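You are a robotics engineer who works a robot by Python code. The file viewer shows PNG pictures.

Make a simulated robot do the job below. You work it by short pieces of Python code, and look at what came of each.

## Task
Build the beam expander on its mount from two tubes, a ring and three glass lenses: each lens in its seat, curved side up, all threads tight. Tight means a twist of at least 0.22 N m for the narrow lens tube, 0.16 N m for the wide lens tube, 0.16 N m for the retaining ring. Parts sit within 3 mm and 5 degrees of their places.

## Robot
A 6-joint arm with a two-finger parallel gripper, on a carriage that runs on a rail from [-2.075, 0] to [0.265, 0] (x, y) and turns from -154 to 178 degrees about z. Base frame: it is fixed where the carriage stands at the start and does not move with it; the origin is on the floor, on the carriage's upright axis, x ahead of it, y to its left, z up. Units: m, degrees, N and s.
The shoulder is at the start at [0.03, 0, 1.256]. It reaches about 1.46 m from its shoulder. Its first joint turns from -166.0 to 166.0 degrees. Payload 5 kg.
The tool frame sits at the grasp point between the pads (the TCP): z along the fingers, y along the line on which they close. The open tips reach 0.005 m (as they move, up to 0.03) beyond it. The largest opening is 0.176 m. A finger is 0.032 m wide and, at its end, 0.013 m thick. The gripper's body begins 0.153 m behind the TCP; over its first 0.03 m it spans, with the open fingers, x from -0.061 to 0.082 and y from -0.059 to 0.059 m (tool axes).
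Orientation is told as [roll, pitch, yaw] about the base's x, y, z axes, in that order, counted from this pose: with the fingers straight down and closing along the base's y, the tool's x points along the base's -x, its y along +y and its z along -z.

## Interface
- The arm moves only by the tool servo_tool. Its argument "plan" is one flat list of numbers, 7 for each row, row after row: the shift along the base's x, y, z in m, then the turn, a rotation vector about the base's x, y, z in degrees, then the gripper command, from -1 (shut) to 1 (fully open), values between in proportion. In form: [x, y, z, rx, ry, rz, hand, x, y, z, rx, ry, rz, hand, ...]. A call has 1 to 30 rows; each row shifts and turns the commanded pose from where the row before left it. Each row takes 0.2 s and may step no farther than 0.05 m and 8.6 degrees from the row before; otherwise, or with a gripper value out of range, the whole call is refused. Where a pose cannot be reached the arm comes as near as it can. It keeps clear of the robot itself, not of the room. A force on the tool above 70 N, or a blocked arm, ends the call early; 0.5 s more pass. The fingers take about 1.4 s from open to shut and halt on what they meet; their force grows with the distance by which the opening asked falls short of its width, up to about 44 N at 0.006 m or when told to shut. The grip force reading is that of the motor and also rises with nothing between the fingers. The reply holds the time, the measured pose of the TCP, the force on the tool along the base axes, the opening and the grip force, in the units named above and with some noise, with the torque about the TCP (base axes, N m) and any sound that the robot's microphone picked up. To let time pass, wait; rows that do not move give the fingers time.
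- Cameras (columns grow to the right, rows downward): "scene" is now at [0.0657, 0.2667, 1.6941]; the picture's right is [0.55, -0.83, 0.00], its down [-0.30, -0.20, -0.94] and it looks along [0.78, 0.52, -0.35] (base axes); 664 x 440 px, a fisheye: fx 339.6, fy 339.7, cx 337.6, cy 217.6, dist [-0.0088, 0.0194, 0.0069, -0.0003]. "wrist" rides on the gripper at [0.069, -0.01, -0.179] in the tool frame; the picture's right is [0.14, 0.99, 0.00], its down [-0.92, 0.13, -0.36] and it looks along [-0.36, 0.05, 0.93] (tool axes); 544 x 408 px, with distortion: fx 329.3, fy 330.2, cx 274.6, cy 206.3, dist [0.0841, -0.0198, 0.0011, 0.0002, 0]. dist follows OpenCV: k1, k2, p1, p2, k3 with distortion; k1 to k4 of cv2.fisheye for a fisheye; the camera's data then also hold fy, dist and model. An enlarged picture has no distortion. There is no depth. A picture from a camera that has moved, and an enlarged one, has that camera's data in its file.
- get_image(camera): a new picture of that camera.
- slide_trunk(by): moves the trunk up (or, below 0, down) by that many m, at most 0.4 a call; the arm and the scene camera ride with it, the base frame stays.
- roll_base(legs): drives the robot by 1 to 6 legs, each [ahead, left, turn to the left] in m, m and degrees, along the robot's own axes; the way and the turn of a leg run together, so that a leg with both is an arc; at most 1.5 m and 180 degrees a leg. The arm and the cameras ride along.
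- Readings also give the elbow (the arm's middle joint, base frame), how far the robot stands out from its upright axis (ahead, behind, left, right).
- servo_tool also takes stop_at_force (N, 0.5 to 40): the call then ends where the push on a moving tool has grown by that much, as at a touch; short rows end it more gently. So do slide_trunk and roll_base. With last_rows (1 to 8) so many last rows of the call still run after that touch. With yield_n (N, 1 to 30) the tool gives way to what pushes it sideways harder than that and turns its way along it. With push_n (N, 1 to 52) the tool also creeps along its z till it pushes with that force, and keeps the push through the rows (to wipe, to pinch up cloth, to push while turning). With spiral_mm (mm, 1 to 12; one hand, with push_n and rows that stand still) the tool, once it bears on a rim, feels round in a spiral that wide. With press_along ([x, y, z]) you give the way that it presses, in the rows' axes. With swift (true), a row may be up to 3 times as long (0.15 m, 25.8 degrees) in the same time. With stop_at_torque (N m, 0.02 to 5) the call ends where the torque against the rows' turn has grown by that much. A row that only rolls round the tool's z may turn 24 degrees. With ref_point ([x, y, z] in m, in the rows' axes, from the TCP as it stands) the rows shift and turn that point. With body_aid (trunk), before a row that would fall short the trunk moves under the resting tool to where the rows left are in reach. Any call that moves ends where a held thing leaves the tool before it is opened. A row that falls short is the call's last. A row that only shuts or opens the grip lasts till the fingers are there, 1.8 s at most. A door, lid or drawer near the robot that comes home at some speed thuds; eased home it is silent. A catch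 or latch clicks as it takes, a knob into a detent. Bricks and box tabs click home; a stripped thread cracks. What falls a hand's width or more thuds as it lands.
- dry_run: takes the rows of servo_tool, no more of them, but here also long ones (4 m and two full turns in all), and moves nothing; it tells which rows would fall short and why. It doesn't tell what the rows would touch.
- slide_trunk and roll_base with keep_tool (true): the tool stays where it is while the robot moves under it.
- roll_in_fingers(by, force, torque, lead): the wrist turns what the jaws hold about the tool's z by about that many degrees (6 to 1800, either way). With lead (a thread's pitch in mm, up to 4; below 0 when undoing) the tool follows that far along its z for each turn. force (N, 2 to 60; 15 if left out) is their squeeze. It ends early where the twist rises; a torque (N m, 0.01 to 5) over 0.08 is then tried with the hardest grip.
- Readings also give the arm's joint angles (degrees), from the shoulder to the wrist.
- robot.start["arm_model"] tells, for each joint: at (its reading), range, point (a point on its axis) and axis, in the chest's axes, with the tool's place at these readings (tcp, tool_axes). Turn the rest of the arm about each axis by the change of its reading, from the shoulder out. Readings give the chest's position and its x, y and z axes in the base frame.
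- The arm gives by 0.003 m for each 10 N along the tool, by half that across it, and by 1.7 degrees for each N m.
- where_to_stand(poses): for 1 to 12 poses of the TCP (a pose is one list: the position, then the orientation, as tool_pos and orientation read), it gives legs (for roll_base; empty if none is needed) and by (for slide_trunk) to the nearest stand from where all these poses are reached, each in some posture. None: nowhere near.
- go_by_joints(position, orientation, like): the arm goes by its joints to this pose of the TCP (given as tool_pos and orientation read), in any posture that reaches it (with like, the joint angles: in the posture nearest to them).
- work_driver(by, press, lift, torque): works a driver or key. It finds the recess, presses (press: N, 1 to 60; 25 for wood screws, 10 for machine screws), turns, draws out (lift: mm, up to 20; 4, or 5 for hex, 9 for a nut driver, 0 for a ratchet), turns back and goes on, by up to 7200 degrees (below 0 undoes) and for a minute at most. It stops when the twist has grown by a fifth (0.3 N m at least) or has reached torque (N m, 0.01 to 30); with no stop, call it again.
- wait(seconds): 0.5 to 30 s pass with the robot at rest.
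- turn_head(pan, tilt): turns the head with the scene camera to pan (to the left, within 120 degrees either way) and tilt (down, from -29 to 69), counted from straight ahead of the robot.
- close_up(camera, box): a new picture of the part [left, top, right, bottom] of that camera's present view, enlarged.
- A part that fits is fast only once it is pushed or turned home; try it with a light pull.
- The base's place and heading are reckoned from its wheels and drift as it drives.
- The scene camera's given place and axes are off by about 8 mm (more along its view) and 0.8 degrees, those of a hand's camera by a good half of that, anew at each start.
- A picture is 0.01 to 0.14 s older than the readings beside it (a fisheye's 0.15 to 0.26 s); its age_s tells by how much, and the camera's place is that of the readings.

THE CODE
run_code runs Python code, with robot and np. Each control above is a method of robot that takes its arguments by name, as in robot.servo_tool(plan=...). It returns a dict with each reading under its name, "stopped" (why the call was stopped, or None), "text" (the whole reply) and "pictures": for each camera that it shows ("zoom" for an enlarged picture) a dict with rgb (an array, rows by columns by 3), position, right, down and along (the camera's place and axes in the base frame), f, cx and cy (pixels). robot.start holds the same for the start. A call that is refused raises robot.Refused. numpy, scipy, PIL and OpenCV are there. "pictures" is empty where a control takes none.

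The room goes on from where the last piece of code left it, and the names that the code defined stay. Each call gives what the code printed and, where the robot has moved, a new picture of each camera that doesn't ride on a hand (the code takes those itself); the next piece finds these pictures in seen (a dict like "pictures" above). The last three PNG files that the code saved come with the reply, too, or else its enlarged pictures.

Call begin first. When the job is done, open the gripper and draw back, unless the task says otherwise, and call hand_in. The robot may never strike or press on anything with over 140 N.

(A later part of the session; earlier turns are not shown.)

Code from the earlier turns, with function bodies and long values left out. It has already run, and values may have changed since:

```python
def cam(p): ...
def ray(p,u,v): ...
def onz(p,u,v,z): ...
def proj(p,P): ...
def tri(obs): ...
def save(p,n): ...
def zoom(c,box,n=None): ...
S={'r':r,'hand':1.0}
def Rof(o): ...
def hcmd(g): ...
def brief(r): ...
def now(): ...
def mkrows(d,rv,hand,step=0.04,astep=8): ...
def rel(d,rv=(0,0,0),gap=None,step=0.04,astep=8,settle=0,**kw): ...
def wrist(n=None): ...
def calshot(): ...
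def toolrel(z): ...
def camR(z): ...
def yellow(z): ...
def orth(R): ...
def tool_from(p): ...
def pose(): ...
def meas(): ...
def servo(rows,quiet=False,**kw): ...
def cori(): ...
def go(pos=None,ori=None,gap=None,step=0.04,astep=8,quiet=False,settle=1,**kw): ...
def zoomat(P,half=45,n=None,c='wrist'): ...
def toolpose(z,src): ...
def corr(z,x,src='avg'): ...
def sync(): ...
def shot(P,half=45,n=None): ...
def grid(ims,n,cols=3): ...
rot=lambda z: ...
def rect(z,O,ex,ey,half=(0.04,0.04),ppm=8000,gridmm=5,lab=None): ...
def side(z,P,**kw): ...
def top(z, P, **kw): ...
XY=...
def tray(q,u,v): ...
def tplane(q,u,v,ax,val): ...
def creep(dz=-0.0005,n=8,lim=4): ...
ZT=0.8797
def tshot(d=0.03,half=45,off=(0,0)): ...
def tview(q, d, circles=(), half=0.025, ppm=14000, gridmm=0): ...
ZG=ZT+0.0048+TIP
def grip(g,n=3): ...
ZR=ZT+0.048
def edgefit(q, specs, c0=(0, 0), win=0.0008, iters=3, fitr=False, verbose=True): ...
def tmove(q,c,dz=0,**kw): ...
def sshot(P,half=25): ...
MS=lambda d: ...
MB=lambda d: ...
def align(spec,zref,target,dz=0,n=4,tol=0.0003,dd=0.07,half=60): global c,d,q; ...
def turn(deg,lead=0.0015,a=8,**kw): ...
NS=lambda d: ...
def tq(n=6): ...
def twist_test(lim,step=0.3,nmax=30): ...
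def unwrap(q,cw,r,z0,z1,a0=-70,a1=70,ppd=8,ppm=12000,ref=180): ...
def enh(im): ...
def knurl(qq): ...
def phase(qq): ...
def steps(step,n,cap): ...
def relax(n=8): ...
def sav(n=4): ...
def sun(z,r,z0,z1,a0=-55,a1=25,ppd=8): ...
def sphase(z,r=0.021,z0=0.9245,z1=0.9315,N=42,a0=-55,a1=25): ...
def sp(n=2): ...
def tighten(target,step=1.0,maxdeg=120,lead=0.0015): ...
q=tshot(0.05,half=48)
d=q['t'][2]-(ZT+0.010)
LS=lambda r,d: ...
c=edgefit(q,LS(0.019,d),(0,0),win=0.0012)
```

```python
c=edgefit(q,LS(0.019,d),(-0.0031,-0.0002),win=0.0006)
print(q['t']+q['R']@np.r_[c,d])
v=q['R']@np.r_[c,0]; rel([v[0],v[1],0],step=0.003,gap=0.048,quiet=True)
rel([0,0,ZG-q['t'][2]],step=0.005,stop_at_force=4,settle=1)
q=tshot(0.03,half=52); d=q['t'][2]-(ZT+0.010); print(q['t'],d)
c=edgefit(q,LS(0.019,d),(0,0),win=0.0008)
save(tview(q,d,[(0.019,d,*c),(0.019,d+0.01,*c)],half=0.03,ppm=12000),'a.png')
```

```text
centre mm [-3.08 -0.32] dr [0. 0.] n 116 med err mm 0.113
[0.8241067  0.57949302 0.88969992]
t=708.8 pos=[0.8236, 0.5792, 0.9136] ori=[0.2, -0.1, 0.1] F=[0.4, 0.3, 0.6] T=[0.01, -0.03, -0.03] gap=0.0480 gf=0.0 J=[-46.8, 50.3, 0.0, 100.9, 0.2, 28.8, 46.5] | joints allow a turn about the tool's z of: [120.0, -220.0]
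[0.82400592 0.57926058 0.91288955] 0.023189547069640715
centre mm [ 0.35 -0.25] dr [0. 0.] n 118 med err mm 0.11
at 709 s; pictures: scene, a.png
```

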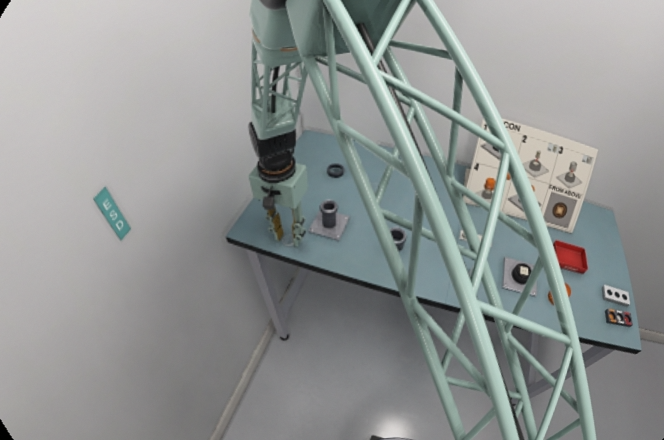

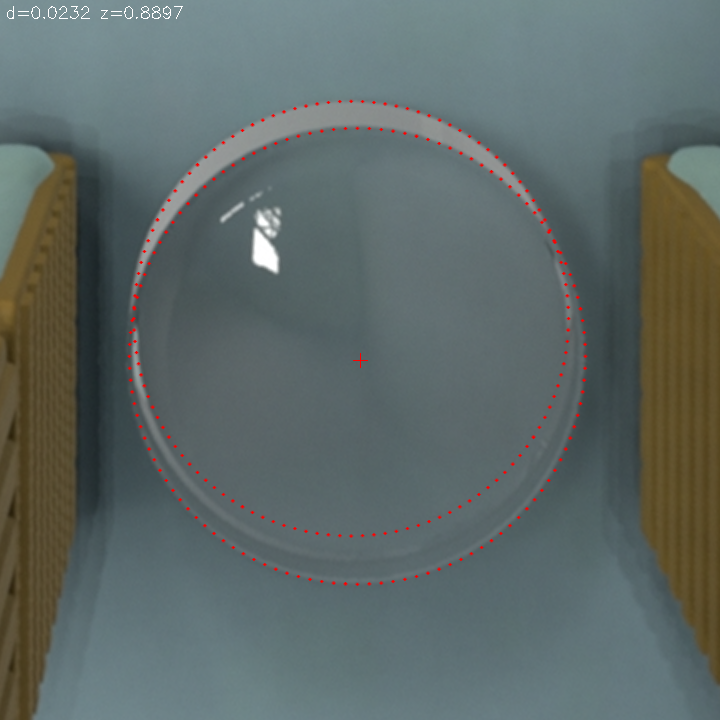

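```python
for i in range(3):
    if q['t'][2]>0.9139: break
    rel([0,0,max(0.9143-q['t'][2],0.0006)],settle=2,quiet=True)
    q=tshot(0.03,half=52); print(q['t'])
grip(0.042,2); grip(0.0348,5)
q=tshot(0.03,half=52); dL=q['t'][2]-(ZT+0.010); print(q['t'],dL)
cL=edgefit(q,LS(0.019,dL),(0,0),win=0.0008)
a=tview(q,dL,[(0.019,dL,*cL),(0.019,dL+0.01,*cL)],half=0.03,ppm=12000)
rel([0,0,0.02],step=0.005,settle=2)
q=tshot(0.03,half=52)
edgefit(q,LS(0.019,dL),(0,0),win=0.0008)
grid([a,tview(q,dL,[(0.019,dL,*cL),(0.019,dL+0.01,*cL)],half=0.03,ppm=12000)],'a.png',2)
```

```text
[0.82434323 0.57960374 0.91471702]
t=711.3 pos=[0.8251, 0.5781, 0.9151] ori=[0.2, -0.1, 0.1] F=[0.1, 0.3, -0.4] T=[0.0, 0.01, 0.01] gap=0.0419 gf=0.0 J=[-46.8, 50.2, 0.0, 100.9, 0.2, 28.9, 46.5] | mean force: [0.1, 0.02, 0.05] | joints allow a turn about the tool's z of: [120.0, -220.0]
t=712.9 pos=[0.8251, 0.578, 0.915] ori=[0.1, -0.1, 0.1] F=[0.6, 0.1, -0.4] T=[-0.02, 0.02, 0.02] gap=0.0376 gf=15.6 J=[-46.8, 50.2, 0.0, 100.9, 0.1, 28.9, 46.5] | mean force: [-0.22, 0.04, -0.03] | joints allow a turn about the tool's z of: [120.0, -220.0]
[0.82434023 0.57953945 0.91461504] 0.024915041956096062
centre mm [0.51 0.  ] dr [0. 0.] n 119 med err mm 0.041
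t=714.7 pos=[0.8249, 0.5785, 0.9335] ori=[0.1, 0.0, 0.1] F=[-0.2, 0.7, -0.1] T=[0.03, -0.02, -0.02] gap=0.0376 gf=15.5 J=[-46.7, 48.7, 0.0, 100.9, 0.1, 30.4, 46.4] | mean force: [-0.68, 0.34, -0.51] | joints allow a turn about the tool's z of: [120.0, -220.0]
centre mm [0.54 0.09] dr [0. 0.] n 83 med err mm 0.037
at 715 s; pictures: scene, a.png
```

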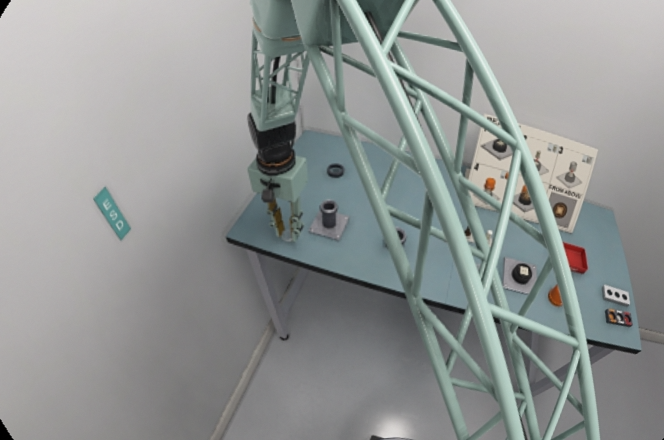

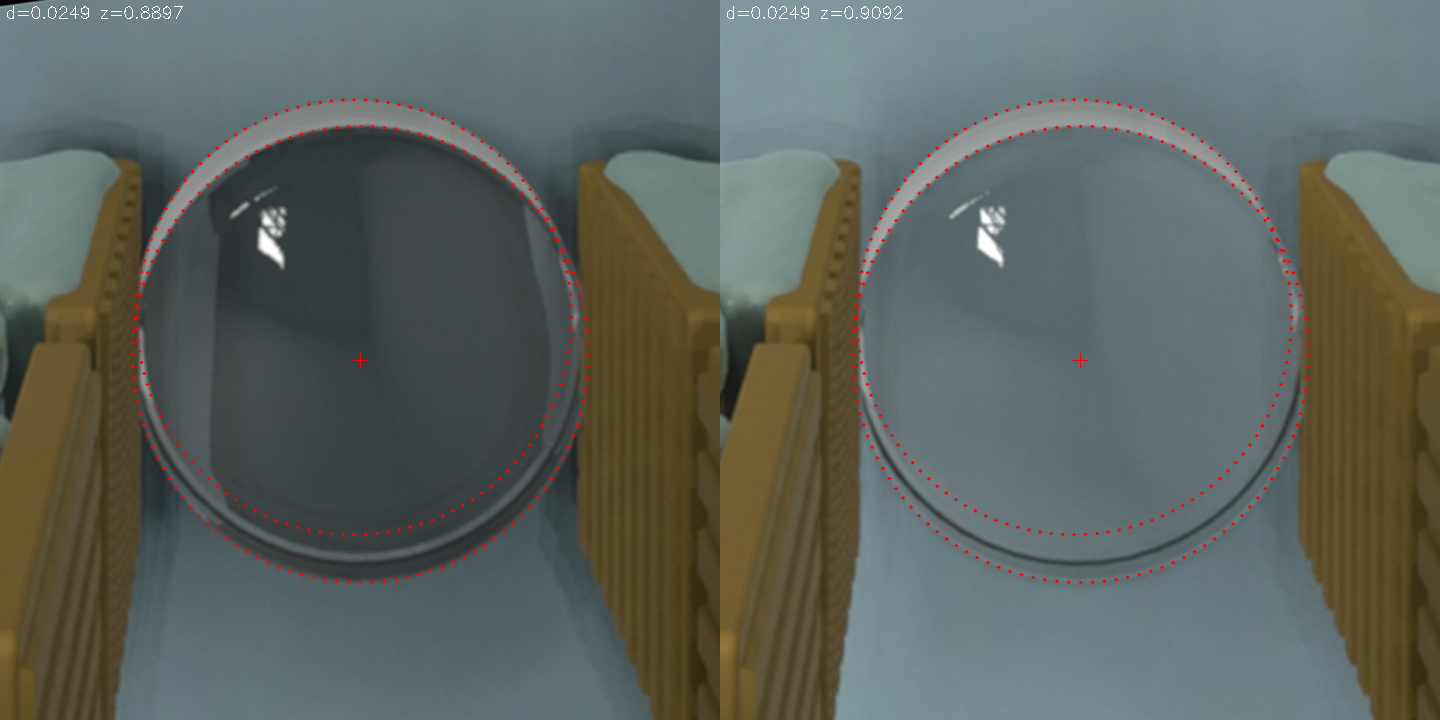

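```python
go([None,None,1.03],step=0.015,quiet=True)
go(XY['mount']+[1.03],[0,0,0],step=0.02,quiet=True)
sync()
ZR2=ZR+0.040
go(XY['mount']+[1.007],[0,0,0],step=0.006,stop_at_force=3)
q=tshot(0.035,half=60); d=q['t'][2]-ZR2; print(q['t'],d)
N2=lambda d:[(0.0225,d+0.008,-45,45,-1),(0.0262,d+0.008,160,200,1)]
c=edgefit(q,N2(d),(0,0),win=0.0015)
save(tview(q,d,[(0.0215,d,*c),(0.0225,d+0.008,*c),(0.026,d+0.008,*c),(0.019,dL+0.01,*cL)],half=0.032,ppm=13000),'a.png')
```

```text
t=721.1 pos=[0.9194, 0.4892, 1.007] ori=[-0.2, 0.1, -0.3] F=[0.4, -1.2, 0.6] T=[0.01, -0.03, -0.01] gap=0.0376 gf=15.2 J=[-37.5, 44.5, 0.0, 98.5, -0.2, 37.2, 38.0] | joints allow a turn about the tool's z of: [130.0, -210.0]
   cmd [0.9201 0.49   1.007 ] [0. 0. 0.]
[0.91966372 0.49013235 1.00624778] 0.03854777893239192
centre mm [-0.39 -0.31] dr [0. 0.] n 67 med err mm 0.058
at 722 s; pictures: scene, a.png
```

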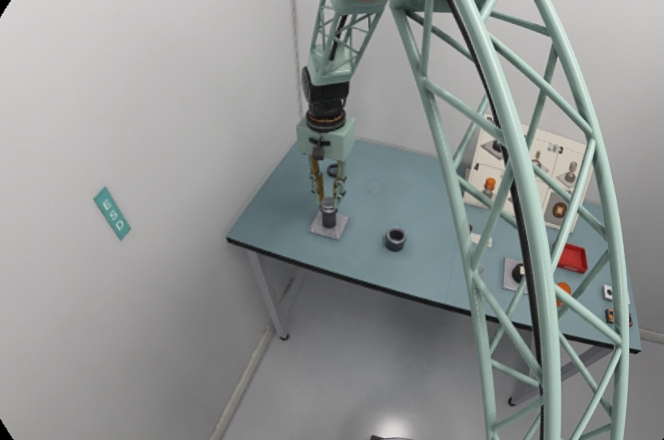

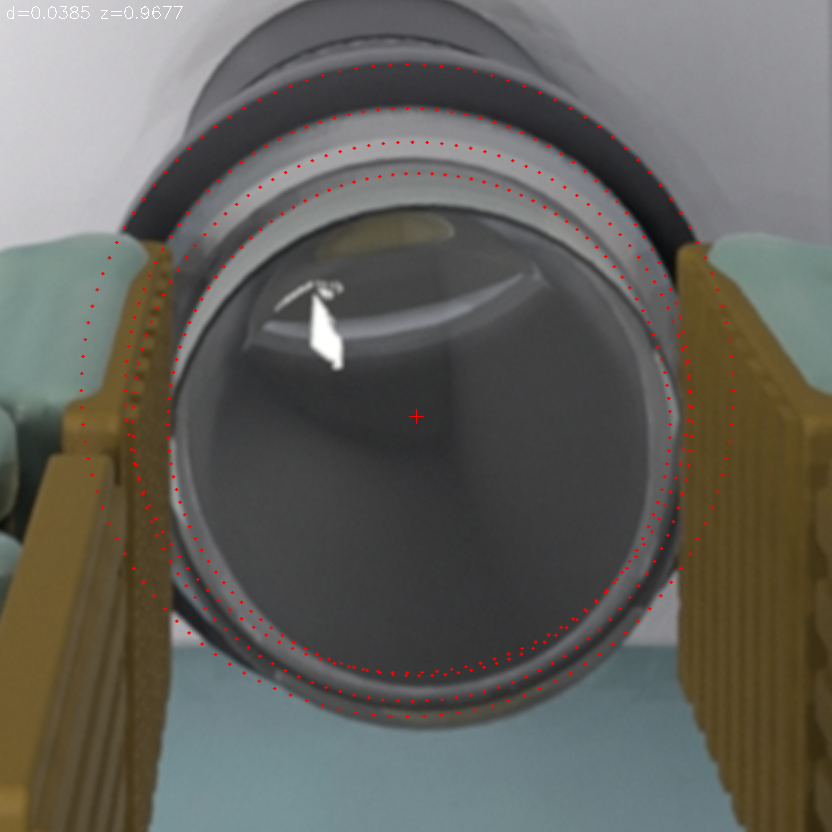

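```python
N2=lambda d:[(0.0225,d+0.008,-48,48,-1),(0.026,d+0.008,-42,42,1)]
c=edgefit(q,N2(d),c,win=0.0008)
align(N2,ZR2,cL,-0.0015,n=5,tol=0.0004,dd=0.035)
print('err',(c-cL)*1000)
save(tview(q,d,[(0.0215,d,*c),(0.0225,d+0.008,*c),(0.026,d+0.008,*c),(0.019,dL+0.01,*cL)],half=0.032,ppm=13000),'a.png')
```

```text
centre mm [-0.3  -0.25] dr [0. 0.] n 92 med err mm 0.119
[0.9207 0.4906 1.0054] 0.0377 centre mm [ 0.58 -0.54] dr [0. 0.] n 92 med err mm 0.112
[0.9206 0.4908 1.0045] 0.0368 centre mm [-0.1  -0.31] dr [0. 0.] n 92 med err mm 0.084
[0.9208 0.4904 1.0068] 0.0391 centre mm [0.8  0.49] dr [0. 0.] n 92 med err mm 0.124
[0.9209 0.4904 1.0068] 0.0391 centre mm [0.82 0.48] dr [0. 0.] n 92 med err mm 0.122
[0.9209 0.4904 1.0068] 0.0391 centre mm [0.98 0.36] dr [0. 0.] n 92 med err mm 0.082
err [0.47622161 0.35271634]
at 728 s; pictures: scene, a.png
```

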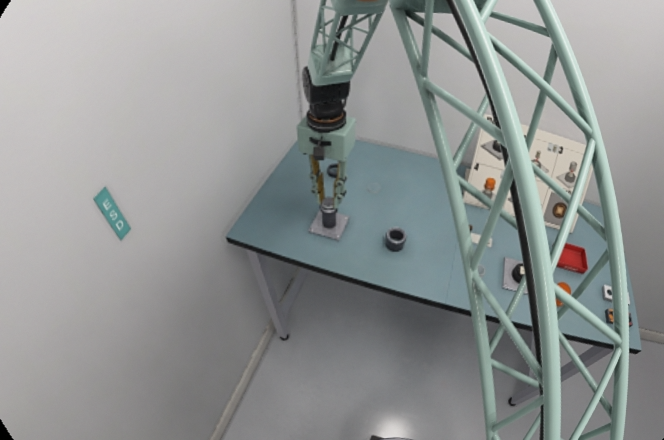

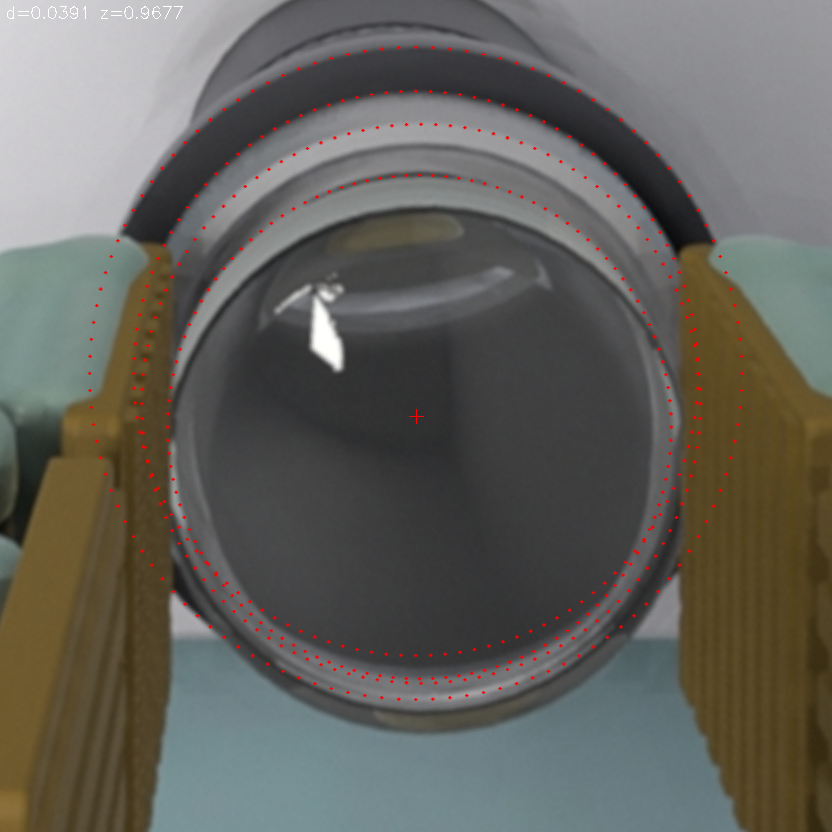

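```python
def descend(spec,zref,target,n=12,lim=1.5,dz=-0.001,dd=0.035,half=60,gain=0.4):
    global q,c,d
    for i in range(n):
        v=q['R']@np.r_[(c-target)*gain,0]
        r=servo([[v[0],v[1],dz,0,0,0,S['hand']]]+[[0,0,0,0,0,0,S['hand']]]*4,quiet=True); F=r['mean force']
        q=tshot(dd,half=half); d=q['t'][2]-zref
        c=edgefit(q,spec(d),target,win=0.0014,verbose=False)
        print(i,q['t'].round(4),'err',((c-target)*1000).round(2),'F',F,r['finger_gap'],r['stopped'])
        if F[2]>lim or r['stopped']: break
descend(N2,ZR2,cL)
save(tview(q,d,[(0.0215,d,*c),(0.019,dL,*cL)],half=0.032,ppm=13000),'a.png')
```

```text
0 [0.9204 0.4907 1.0051] err [ 0.25 -0.58] F [-0.15, -0.02, -0.13] 0.0376 None
1 [0.9201 0.4912 1.004 ] err [-0.85 -0.1 ] F [-0.11, -0.11, -0.45] 0.0376 None
2 [0.9203 0.4896 1.0016] err [-0.27  0.76] F [0.0, -0.01, -0.28] 0.0376 None
3 [0.922  0.4902 1.0012] err [ 0.11 -0.36] F [-0.09, 0.24, -0.65] 0.0376 None
4 [0.9201 0.4907 1.0007] err [ 0.   -0.27] F [-0.1, -0.39, -0.58] 0.0376 None
5 [0.9215 0.4904 0.9993] err [ 0.05 -0.27] F [0.18, 0.08, -0.23] 0.0376 None
6 [0.9215 0.4905 0.9993] err [ 0.05 -0.27] F [-0.02, -0.02, -0.09] 0.0376 None
7 [0.9219 0.4897 0.9987] err [ 0.14 -0.33] F [-0.23, 0.03, -0.12] 0.0376 None
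8 [0.9219 0.4897 0.9985] err [-0.07 -0.24] F [-0.04, 0.05, 2.53] 0.0376 None
at 743 s; pictures: scene, a.png
```

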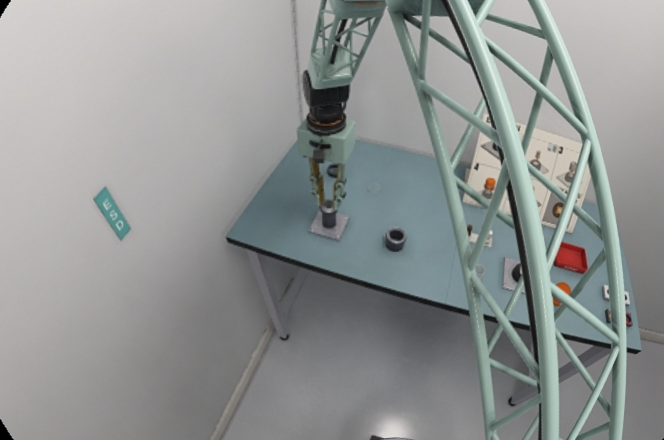

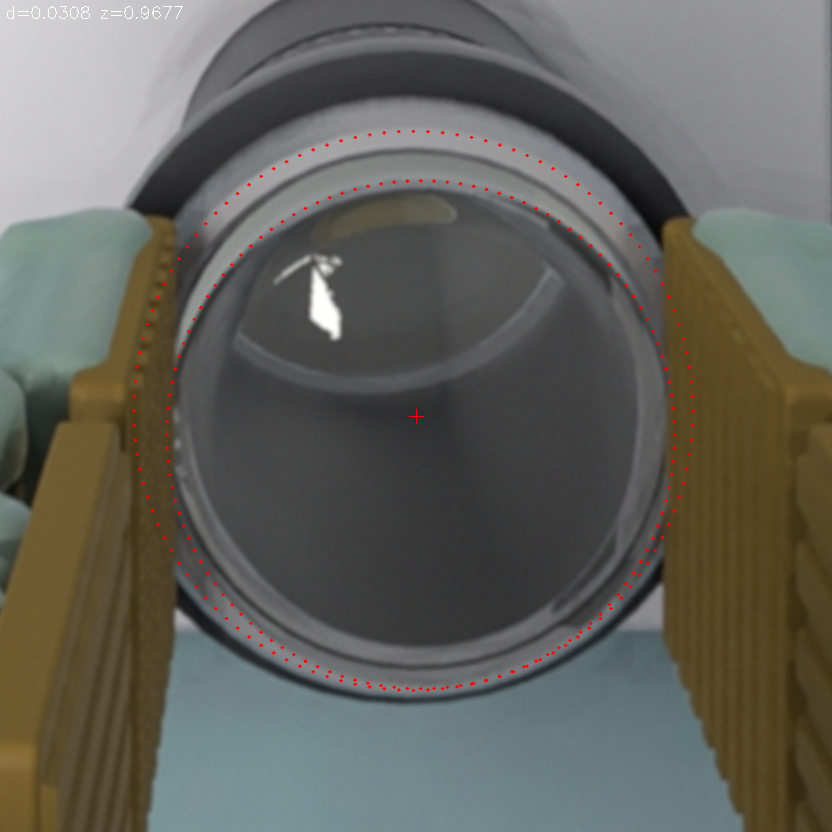

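```python
grip(0.05,4)
rel([0,0,0.03],step=0.006)
go(gap=0.08,quiet=True,settle=3)
q=tshot(0.06,half=50); d=q['t'][2]-ZR2
c=edgefit(q,N2(d),(0,0),win=0.0015); print(q['t']+q['R']@np.r_[c,d])
a=tview(q,d,[(0.0215,d,*c),(0.019,d-0.006,*c)],half=0.03,ppm=11000)
go([None,None,1.05],quiet=True)
go(XY['wide']+[1.05],[0,0,0],quiet=True); sync()
b=sshot([0.92,0.49,0.95],25)
go(XY['wide']+[0.97],[0,0,0],step=0.012,stop_at_force=4)
q=tshot(0.045,half=70); d=q['t'][2]-ZR
WS=lambda d:[(0.0265,d+0.008,-50,50,-1),(0.0295,d+0.008,-45,45,1),(0.0265,d+0.001,100,260,-1)]
c=edgefit(q,WS(d),(0,0),win=0.0015)
print(q['t'],q['t']+q['R']@np.r_[c,d])
grid([a,b,tview(q,d,[(0.0255,d,*c),(0.0295,d+0.008,*c)],half=0.036,ppm=9000)],'a.png')
```

```text
t=743.7 pos=[0.9209, 0.4907, 0.9969] ori=[-0.2, 0.1, -0.3] F=[-0.9, -0.4, -0.3] T=[-0.02, 0.01, -0.01] gap=0.0496 gf=0.1 J=[-37.5, 45.2, 0.0, 98.4, -0.1, 36.6, 37.9] | mean force: [-0.5, 0.23, 0.82] | joints allow a turn about the tool's z of: [130.0, -210.0]
t=745.1 pos=[0.92, 0.4894, 1.0269] ori=[-0.1, 0.0, -0.3] F=[-0.3, -0.2, -0.4] T=[0.03, -0.01, 0.01] gap=0.0496 gf=0.0 J=[-37.5, 43.2, 0.0, 98.1, -0.1, 38.8, 37.9] | joints allow a turn about the tool's z of: [130.0, -210.0]
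centre mm [0.31 0.06] dr [0. 0.] n 91 med err mm 0.099
[0.9202836  0.48935855 0.96770003]
t=753.7 pos=[0.9138, 0.2879, 0.9715] ori=[-0.2, 0.1, 0.3] F=[-0.2, 0.0, 0.0] T=[0.02, 0.02, 0.01] gap=0.0793 gf=0.1 J=[-24.5, 41.2, 0.0, 114.6, -0.2, 24.4, 24.5] | joints allow a turn about the tool's z of: [150.0, -190.0]
   cmd [0.9139 0.2878 0.97  ] [-0.  0. -0.]
centre mm [ 1.45 -1.59] dr [0. 0. 0.] n 147 med err mm 0.281
[0.91356323 0.28824805 0.97142181] [0.91206469 0.28661257 0.92770348]
at 754 s; pictures: scene, a.png
```

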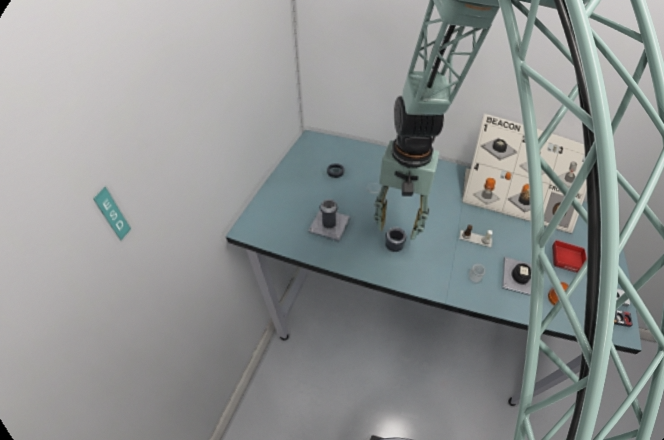

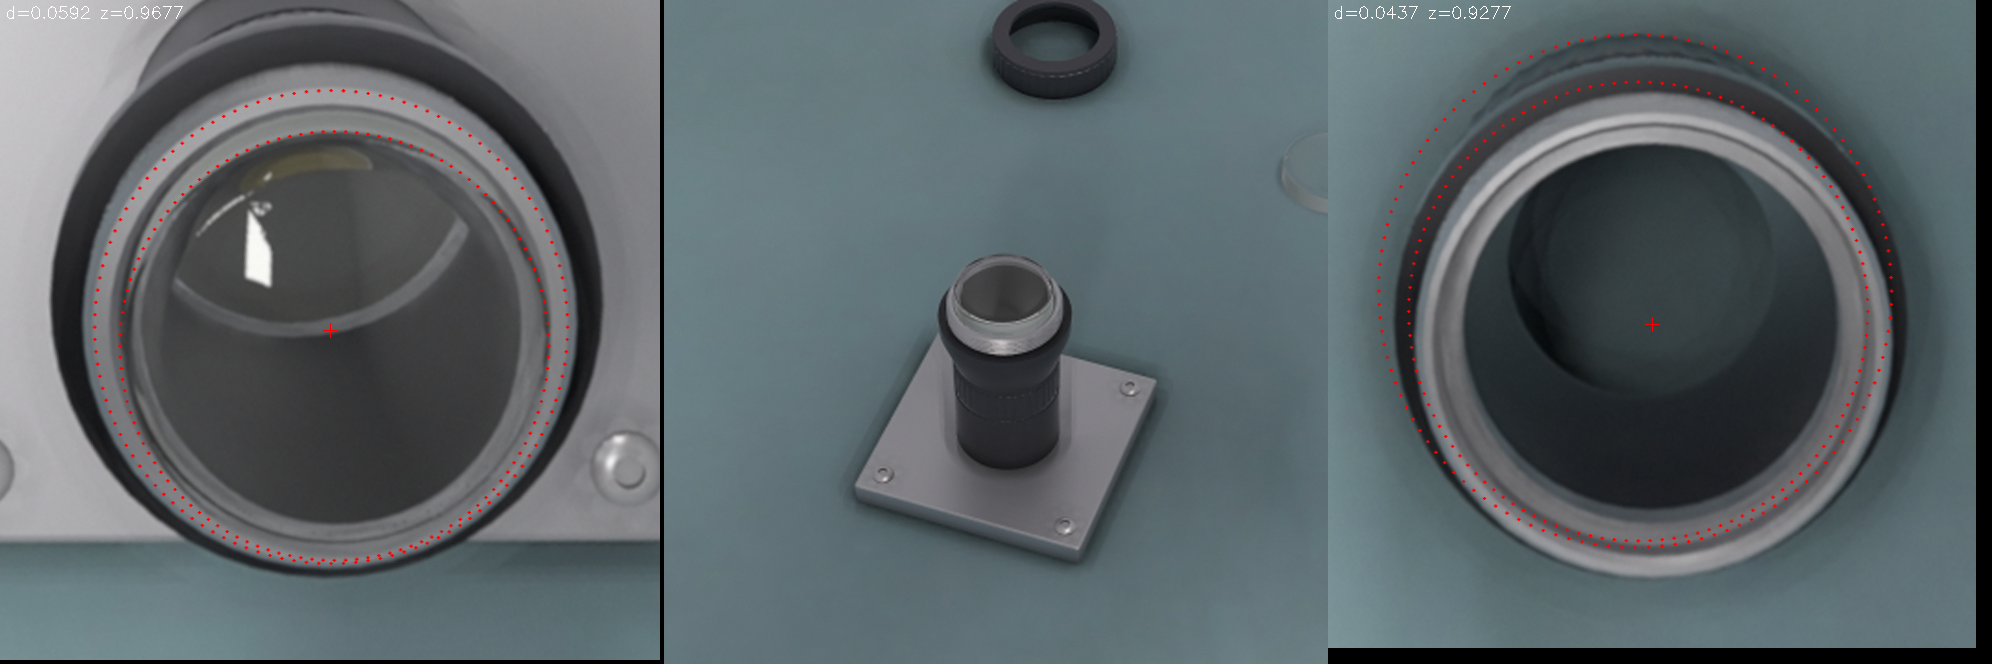

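```python
c=edgefit(q,WS(d),(-0.0017,0.0002),win=0.0008,fitr=True)
print(q['t']+q['R']@np.r_[c,d])
v=q['R']@np.r_[c,0]; rel([v[0],v[1],0],step=0.003,gap=0.074,quiet=True)
rel([0,0,0.9307-q['t'][2]],step=0.006,stop_at_force=4,settle=1)
q=tshot(0.005,half=85); d=q['t'][2]-ZR; print(q['t'],d)
c=edgefit(q,WS(d),(0,0),win=0.0012)
save(tview(q,d,[(0.0255,d,*c),(0.0295,d+0.008,*c)],half=0.04,ppm=10000),'a.png')
```

```text
centre mm [-1.68  0.11] dr [-0.54 -0.39  0.23] n 178 med err mm 0.037
[0.91518567 0.28832397 0.92769783]
t=757.2 pos=[0.9151, 0.2876, 0.9302] ori=[0.0, 0.3, 0.2] F=[0.6, 0.8, -0.1] T=[0.04, -0.03, -0.01] gap=0.0735 gf=0.1 J=[-24.3, 44.6, 0.0, 114.7, 0.6, 20.8, 23.6] | joints allow a turn about the tool's z of: [150.0, -190.0]
[0.91506235 0.28814611 0.9297941 ] 0.002094100227448492
centre mm [-0.99 -0.47] dr [0. 0. 0.] n 178 med err mm 0.08
at 758 s; pictures: scene, a.png
```

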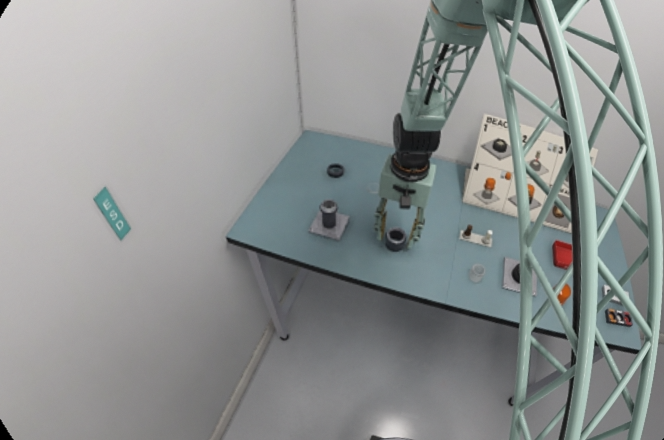

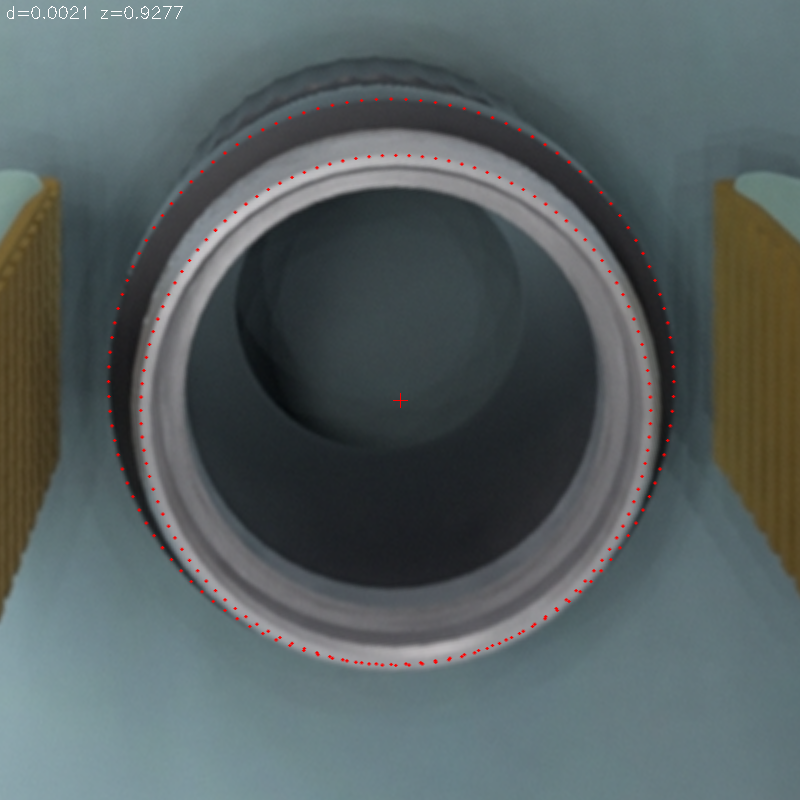

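```python
for i in range(3):
    v=q['R']@np.r_[c*0.7,0]
    rel([v[0],v[1],0],[0,-0.2 if i==0 else 0,0],settle=2,quiet=True)
    q=tshot(0.005,half=85); d=q['t'][2]-ZR; print(q['t'].round(4),q['ori'],end=' ')
    c=edgefit(q,WS(d),(0,0),win=0.0012)
    if np.linalg.norm(c)<0.0005: break
grip(0.063,3); grip(0.054,5)
q=tshot(0.005,half=85); dW=q['t'][2]-ZR; print(dW)
cW=edgefit(q,WS(dW),(0,0),win=0.001)
a=tview(q,dW,[(0.0255,dW,*cW),(0.0295,dW+0.008,*cW)],half=0.04,ppm=9000)
rel([0,0,0.02],step=0.005,settle=2)
q=tshot(0.005,half=85)
edgefit(q,WS(dW),(0,0),win=0.001)
grid([a,tview(q,dW,[(0.0255,dW,*cW),(0.0295,dW+0.008,*cW)],half=0.04,ppm=9000)],'a.png',2)
```

```text
[0.9153 0.2882 0.931 ] [0.0, 0.2, 0.2] centre mm [-0.49 -0.7 ] dr [0. 0. 0.] n 178 med err mm 0.079
[0.9164 0.2876 0.9314] [0.0, 0.2, 0.2] centre mm [-0.24  0.35] dr [0. 0. 0.] n 178 med err mm 0.155
t=761.3 pos=[0.9166, 0.2876, 0.9314] ori=[0.0, 0.2, 0.2] F=[0.6, -1.0, -1.1] T=[-0.02, 0.01, 0.02] gap=0.0631 gf=0.1 J=[-24.2, 44.6, 0.0, 114.6, 0.5, 20.9, 23.6] | mean force: [0.19, -0.05, 0.3] | joints allow a turn about the tool's z of: [150.0, -190.0]
t=762.7 pos=[0.9165, 0.2876, 0.9313] ori=[0.2, -0.2, 0.1] F=[0.0, 0.3, 0.7] T=[-0.01, 0.0, 0.02] gap=0.0585 gf=25.0 J=[-24.2, 44.6, 0.0, 114.8, 0.5, 20.5, 23.6] | mean force: [0.0, 0.07, 0.2] | joints allow a turn about the tool's z of: [150.0, -190.0]
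0.002732313906891881
centre mm [0.08 0.03] dr [0. 0. 0.] n 178 med err mm 0.041
t=764.6 pos=[0.9161, 0.2874, 0.9513] ori=[0.2, -0.1, 0.1] F=[0.7, -0.1, -1.4] T=[0.03, 0.0, -0.03] gap=0.0585 gf=24.7 J=[-24.3, 42.9, 0.0, 114.7, 0.4, 22.2, 23.7] | mean force: [-0.03, -0.09, -1.2] | joints allow a turn about the tool's z of: [150.0, -190.0]
centre mm [0.14 0.03] dr [0. 0. 0.] n 178 med err mm 0.041
at 765 s; pictures: scene, a.png
```

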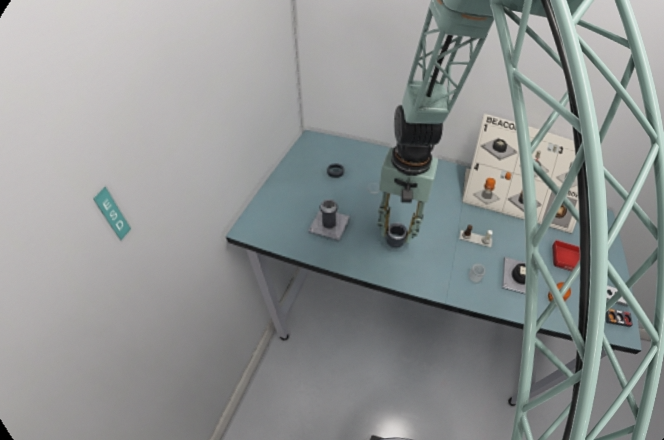

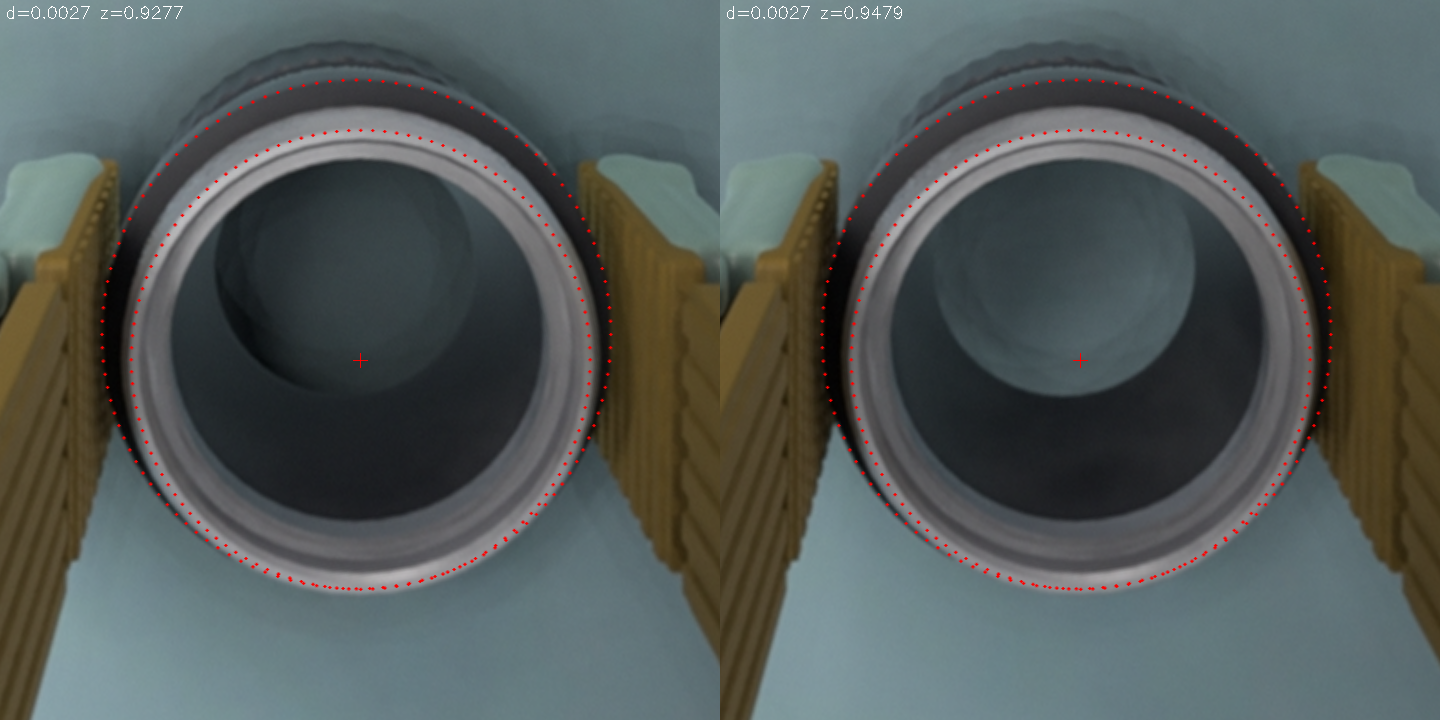

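```python
go([None,None,1.06],step=0.015,quiet=True)
go(XY['mount']+[1.06],[0,0,0],step=0.02,quiet=True)
for y in (90,180): go(XY['mount']+[1.06],[0,0,y],quiet=True)
sync()
go(XY['mount']+[1.034],[0,0,180],step=0.005,stop_at_force=3)
q=tshot(0.07,half=65); d=q['t'][2]-ZR2; print(q['t'],d,q['ori'])
B2=lambda d:[(0.021,d+0.078,-50,50,1)]
c=edgefit(q,B2(d),(0,0),win=0.0018)
c2=edgefit(q,[(0.026,d+0.008,-35,35,1)],c,win=0.0012)
save(tview(q,d,[(0.021,d+0.078,*c),(0.026,d+0.008,*c)],half=0.045,ppm=9000),'a.png')
```

```text
t=777.6 pos=[0.9214, 0.4889, 1.0326] ori=[-0.4, 0.2, -179.9] F=[0.0, 0.4, -1.1] T=[0.03, 0.01, 0.0] gap=0.0585 gf=24.6 J=[-37.3, 42.6, 0.0, 98.4, 0.4, 38.6, -143.2] | joints allow a turn about the tool's z of: [310.0, -30.0]
   cmd [0.9201 0.49   1.034 ] [  0.   0. 180.]
[0.92048704 0.48926851 1.03328491] 0.06558491038791658 [-0.4, 0.2, -179.9]
centre mm [-1.2   0.69] dr [0.] n 51 med err mm 0.002
centre mm [-1.09  0.31] dr [0.] n 35 med err mm 0.005
at 778 s; pictures: scene, a.png
```

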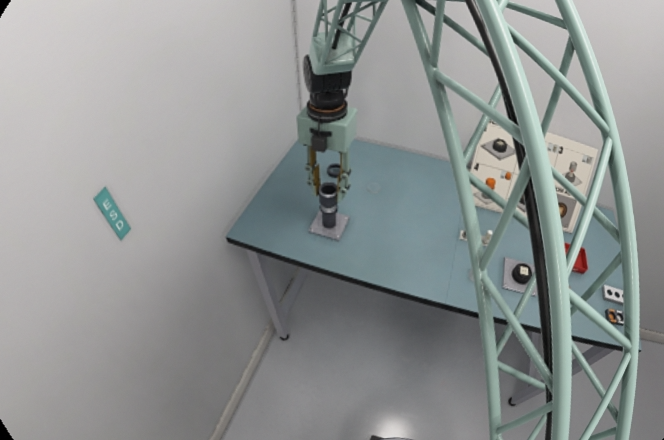

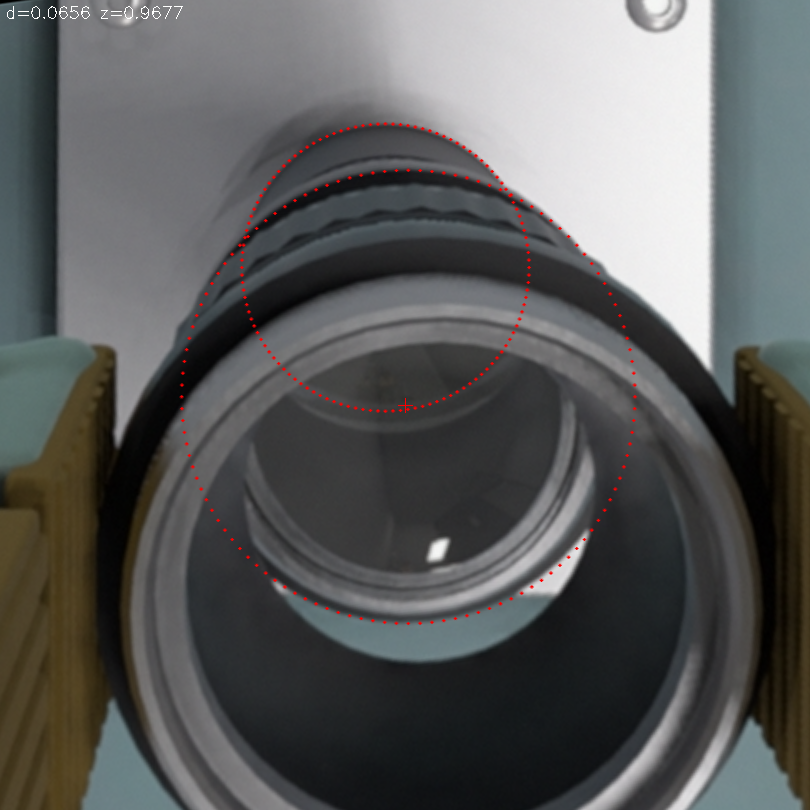

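```python
v=q['R']@np.r_[(c2-cW)*0.8,0]
rel([v[0],v[1],-0.002],[0.3,-0.15,0],settle=2,quiet=True)
q=tshot(0.07,half=65); d=q['t'][2]-ZR2; print(q['t'],d,q['ori'])
c=edgefit(q,B2(d),(0,0),win=0.0018)
c2=edgefit(q,[(0.026,d+0.008,-35,35,1)],c,win=0.0012)
descend(B2,ZR2,cW,n=5,dz=-0.002,dd=0.06,half=65,lim=1.0)
if S['r']['mean force'][2]<1.0: descend(B2,ZR2,cW,n=12,dz=-0.001,dd=0.06,half=65,lim=1.5)
save(tview(q,dW,[(0.0255,dW,*cW),(0.0295,dW+0.008,*cW),(0.021,d+0.078,*c)],half=0.045,ppm=8000),'a.png')
save(sshot([0.92,0.49,0.98],30),'b.png')
```

```text
[0.91964408 0.49009498 1.03181179] 0.06411178926272376 [-0.4, 0.2, -179.9]
centre mm [-0.33  0.38] dr [0.] n 51 med err mm 0.004
centre mm [-0.24  0.  ] dr [0.] n 35 med err mm 0.008
0 [0.92   0.4898 1.0292] err [-0.31  0.26] F [-0.4, 0.28, -1.54] 0.0585 None
1 [0.9196 0.4896 1.0268] err [-0.24  0.18] F [-0.35, -0.07, -1.22] 0.0585 None
2 [0.9202 0.4887 1.025 ] err [-0.21  0.14] F [0.23, 0.37, -1.07] 0.0585 None
3 [0.9196 0.4881 1.0241] err [-0.24 -0.73] F [-0.01, 0.04, -1.24] 0.0585 None
4 [0.9198 0.4875 1.0207] err [-0.2 -0.7] F [0.13, -0.01, -1.38] 0.0585 None
0 [0.9198 0.4875 1.0207] err [-0.2 -0.7] F [-0.06, 0.03, -1.24] 0.0585 None
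1 [0.9199 0.4899 1.0204] err [-0.08  0.05] F [0.13, 0.11, -1.36] 0.0585 None
2 [0.9196 0.4897 1.0196] err [-0.23  0.16] F [0.12, 0.12, -1.03] 0.0585 None
3 [0.9201 0.4895 1.0179] err [0.08 1.12] F [0.01, 0.33, -1.21] 0.0585 None
4 [0.9186 0.4894 1.0165] err [ 0.66 -0.19] F [0.13, 0.28, -1.17] 0.0585 None
5 [0.919  0.4888 1.0155] err [0.57 0.01] F [-0.16, 0.43, -1.17] 0.0585 None
6 [0.9195 0.4897 1.0153] err [0.09 0.56] F [0.76, 1.82, -1.63] 0.0585 None
7 [0.9195 0.4897 1.0153] err [0.11 0.56] F [-0.83, 3.53, 0.02] 0.0585 None
8 [0.9195 0.4897 1.0152] err [0.1  0.57] F [-1.68, 3.82, 2.32] 0.0585 None
at 802 s; pictures: scene, a.png, b.png
```

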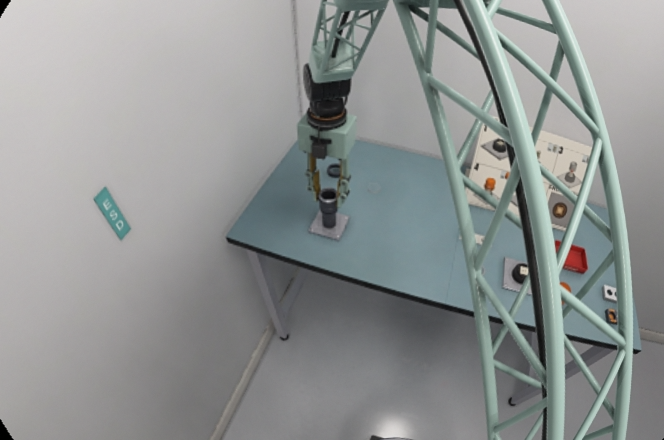

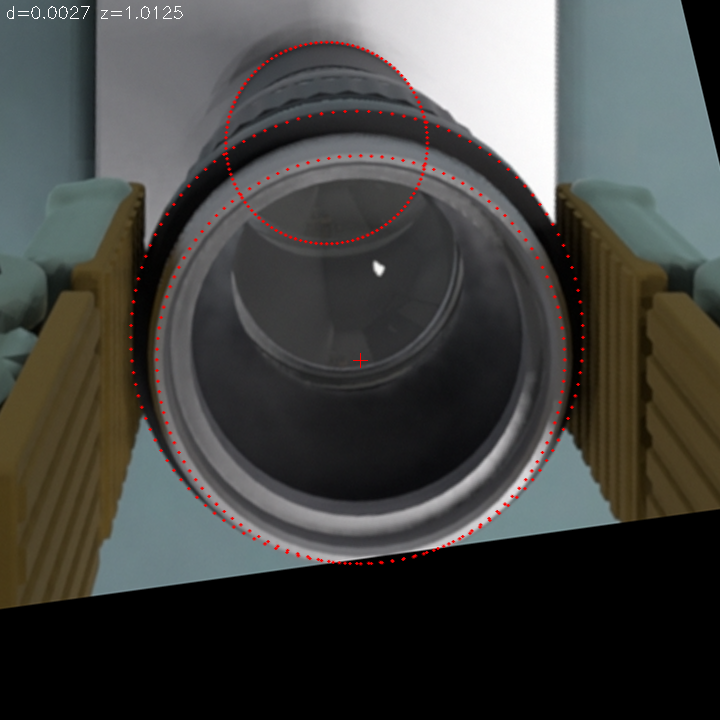

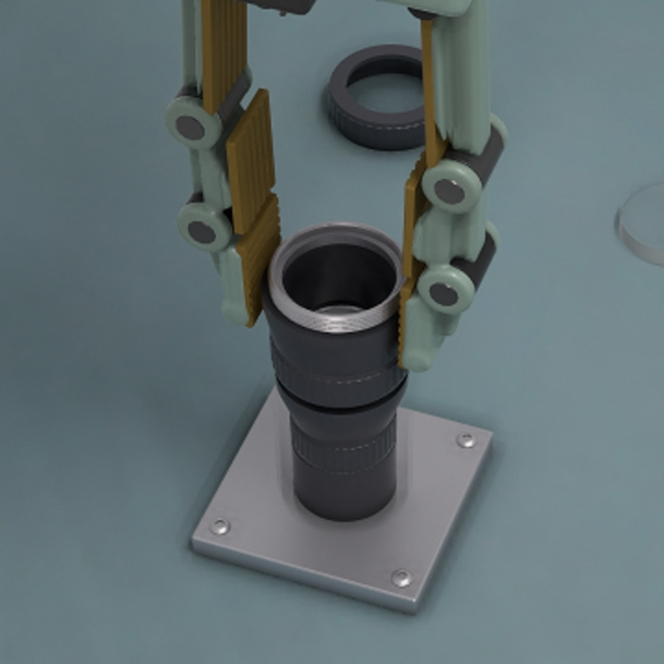

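```python
rel([-0.0002,0.0006,0],settle=3)
for i in range(4):
    r=turn(74,stop_at_torque=0.12)
    if r['stopped']: break
q=tshot(0.02,half=85); d=q['t'][2]-ZR2; print(q['t'],d)
c=edgefit(q,B2(d),cW,win=0.0014)
save(tview(q,dW,[(0.0255,dW,*cW),(0.0295,dW+0.008,*cW),(0.021,d+0.078,*c)],half=0.045,ppm=8000),'a.png')
```

```text
t=802.6 pos=[0.9203, 0.4894, 1.0149] ori=[-0.2, 0.2, -179.8] F=[-1.1, 4.1, 1.5] T=[-0.04, 0.0, 0.02] gap=0.0585 gf=25.7 J=[-37.4, 43.8, 0.0, 98.9, 0.3, 37.0, -143.1] | mean force: [-1.44, 3.35, 1.97] | joints allow a turn about the tool's z of: [310.0, -30.0]
t=805.3 pos=[0.9206, 0.4904, 1.016] ori=[-0.3, 0.0, 106.1] F=[-1.9, 2.9, 2.6] T=[0.02, 0.03, 0.04] gap=0.0585 gf=25.8 J=[-37.5, 43.9, 0.0, 98.7, -0.2, 37.1, -68.4] | mean force: [-1.09, 3.38, 1.99] | joints allow a turn about the tool's z of: [240.0, -100.0]
t=808.0 pos=[0.9211, 0.4902, 1.0157] ori=[-0.4, -0.1, 32.2] F=[1.9, 4.0, -0.4] T=[0.2, 0.07, 0.02] gap=0.0585 gf=25.4 J=[-37.6, 43.9, 0.0, 98.6, -0.6, 37.4, 5.9] | mean force: [1.82, 3.86, -0.45] | joints allow a turn about the tool's z of: [160.0, -170.0]
t=810.7 pos=[0.921, 0.49, 1.0131] ori=[-0.4, 0.1, -42.0] F=[3.2, 2.4, -0.7] T=[-0.05, 0.0, 0.01] gap=0.0585 gf=25.1 J=[-37.4, 44.1, 0.0, 98.3, 0.1, 37.9, 79.4] | mean force: [2.72, 1.72, -0.26] | joints allow a turn about the tool's z of: [90.0, -250.0]
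t=813.4 pos=[0.9205, 0.4899, 1.0128] ori=[-0.3, 0.0, -115.8] F=[-0.2, -0.4, -0.7] T=[-0.01, 0.02, -0.01] gap=0.0585 gf=25.2 J=[-37.3, 44.0, 0.0, 98.5, 0.6, 37.5, 152.7] | mean force: [-0.28, 0.33, -0.34] | joints allow a turn about the tool's z of: [20.0, -320.0]
[0.91956062 0.48966724 1.01345246] 0.045752461170443515
centre mm [0.38 0.73] dr [0.] n 51 med err mm 0.048
at 814 s; pictures: scene, a.png
```

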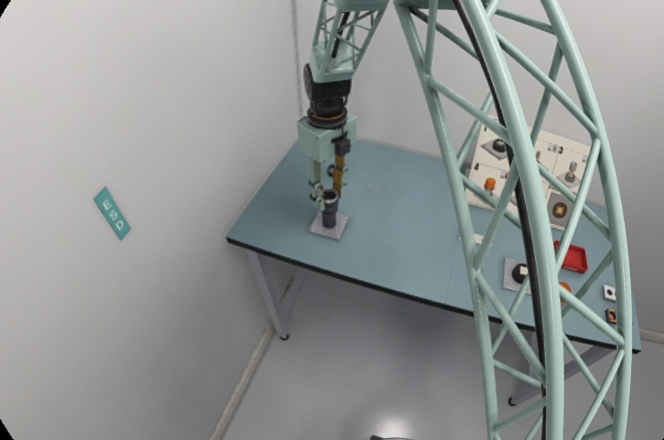

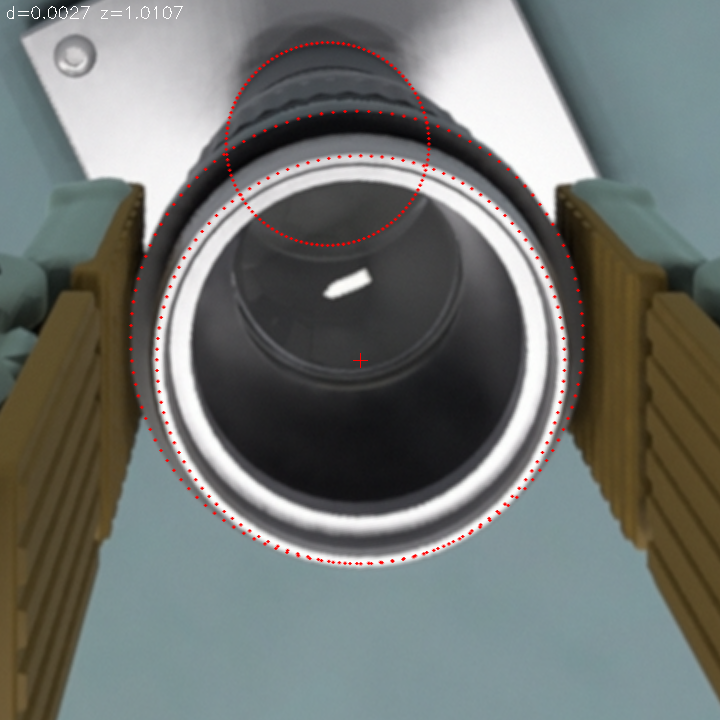

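```python
grip(0.070,3)
rel([0,0,0],[0,0,160],astep=16,settle=1,quiet=True)
sync(); go(XY['mount']+[1.0135],[0,0,44],step=0.003)
r=robot.roll_in_fingers(by=1080,force=10,torque=0.23,lead=1.5); S['r']=r
print(r['text'])
```

```text
t=815.1 pos=[0.9205, 0.4899, 1.0128] ori=[-0.3, 0.0, -115.8] F=[-0.9, 0.7, 0.8] T=[0.0, -0.04, 0.0] gap=0.0698 gf=0.0 J=[-37.3, 44.0, 0.0, 98.5, 0.6, 37.5, 152.6] | mean force: [-0.14, 0.0, 0.08] | joints allow a turn about the tool's z of: [20.0, -320.0]
t=818.6 pos=[0.921, 0.4906, 1.013] ori=[-0.2, 0.1, 44.1] F=[0.0, 0.0, -0.9] T=[-0.03, -0.02, 0.0] gap=0.0698 gf=0.1 J=[-37.4, 44.0, 0.0, 98.4, -0.1, 37.7, -6.6] | joints allow a turn about the tool's z of: [180.0, -160.0]
   cmd [0.9201 0.49   1.0135] [ 0.  0. 44.]
time_s: 869.4
tool_pos: [0.9213, 0.4904, 1.0111]
orientation: [0.7, -0.2, 40.9]
force: [-0.2, -0.3, 0.9]
mean force: [0.13, 0.18, 0.21]
ft_torque: [-0.04, 0.0, 0.02]
finger_gap: 0.072
grasp_force: 0.0
joint angles: [-37.1, 44.0, 0.0, 98.7, 1.2, 37.1, -4.7]
elbow: [0.6641, 0.2919, 1.6936]
trunk travel left (down, up): [-0.223, 0.127]
robot x, y, heading: [0.2522, 0.003, 0.1]
stands out: [0.744, 2.556, 0.559, 0.247]
chest position: [0.2505, -0.0002, 1.2557]
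chest axes: [[1.0, 0.0001, 0.0], [-0.0001, 1.0, 0.0], [0.0, 0.0, 1.0]]
head pan, tilt: [20.1, 47.9]
fingers rolled: 757.0
strokes: 7
stopped: the twist at the wrist rose to the torque asked for
at 869 s; pictures: scene
```

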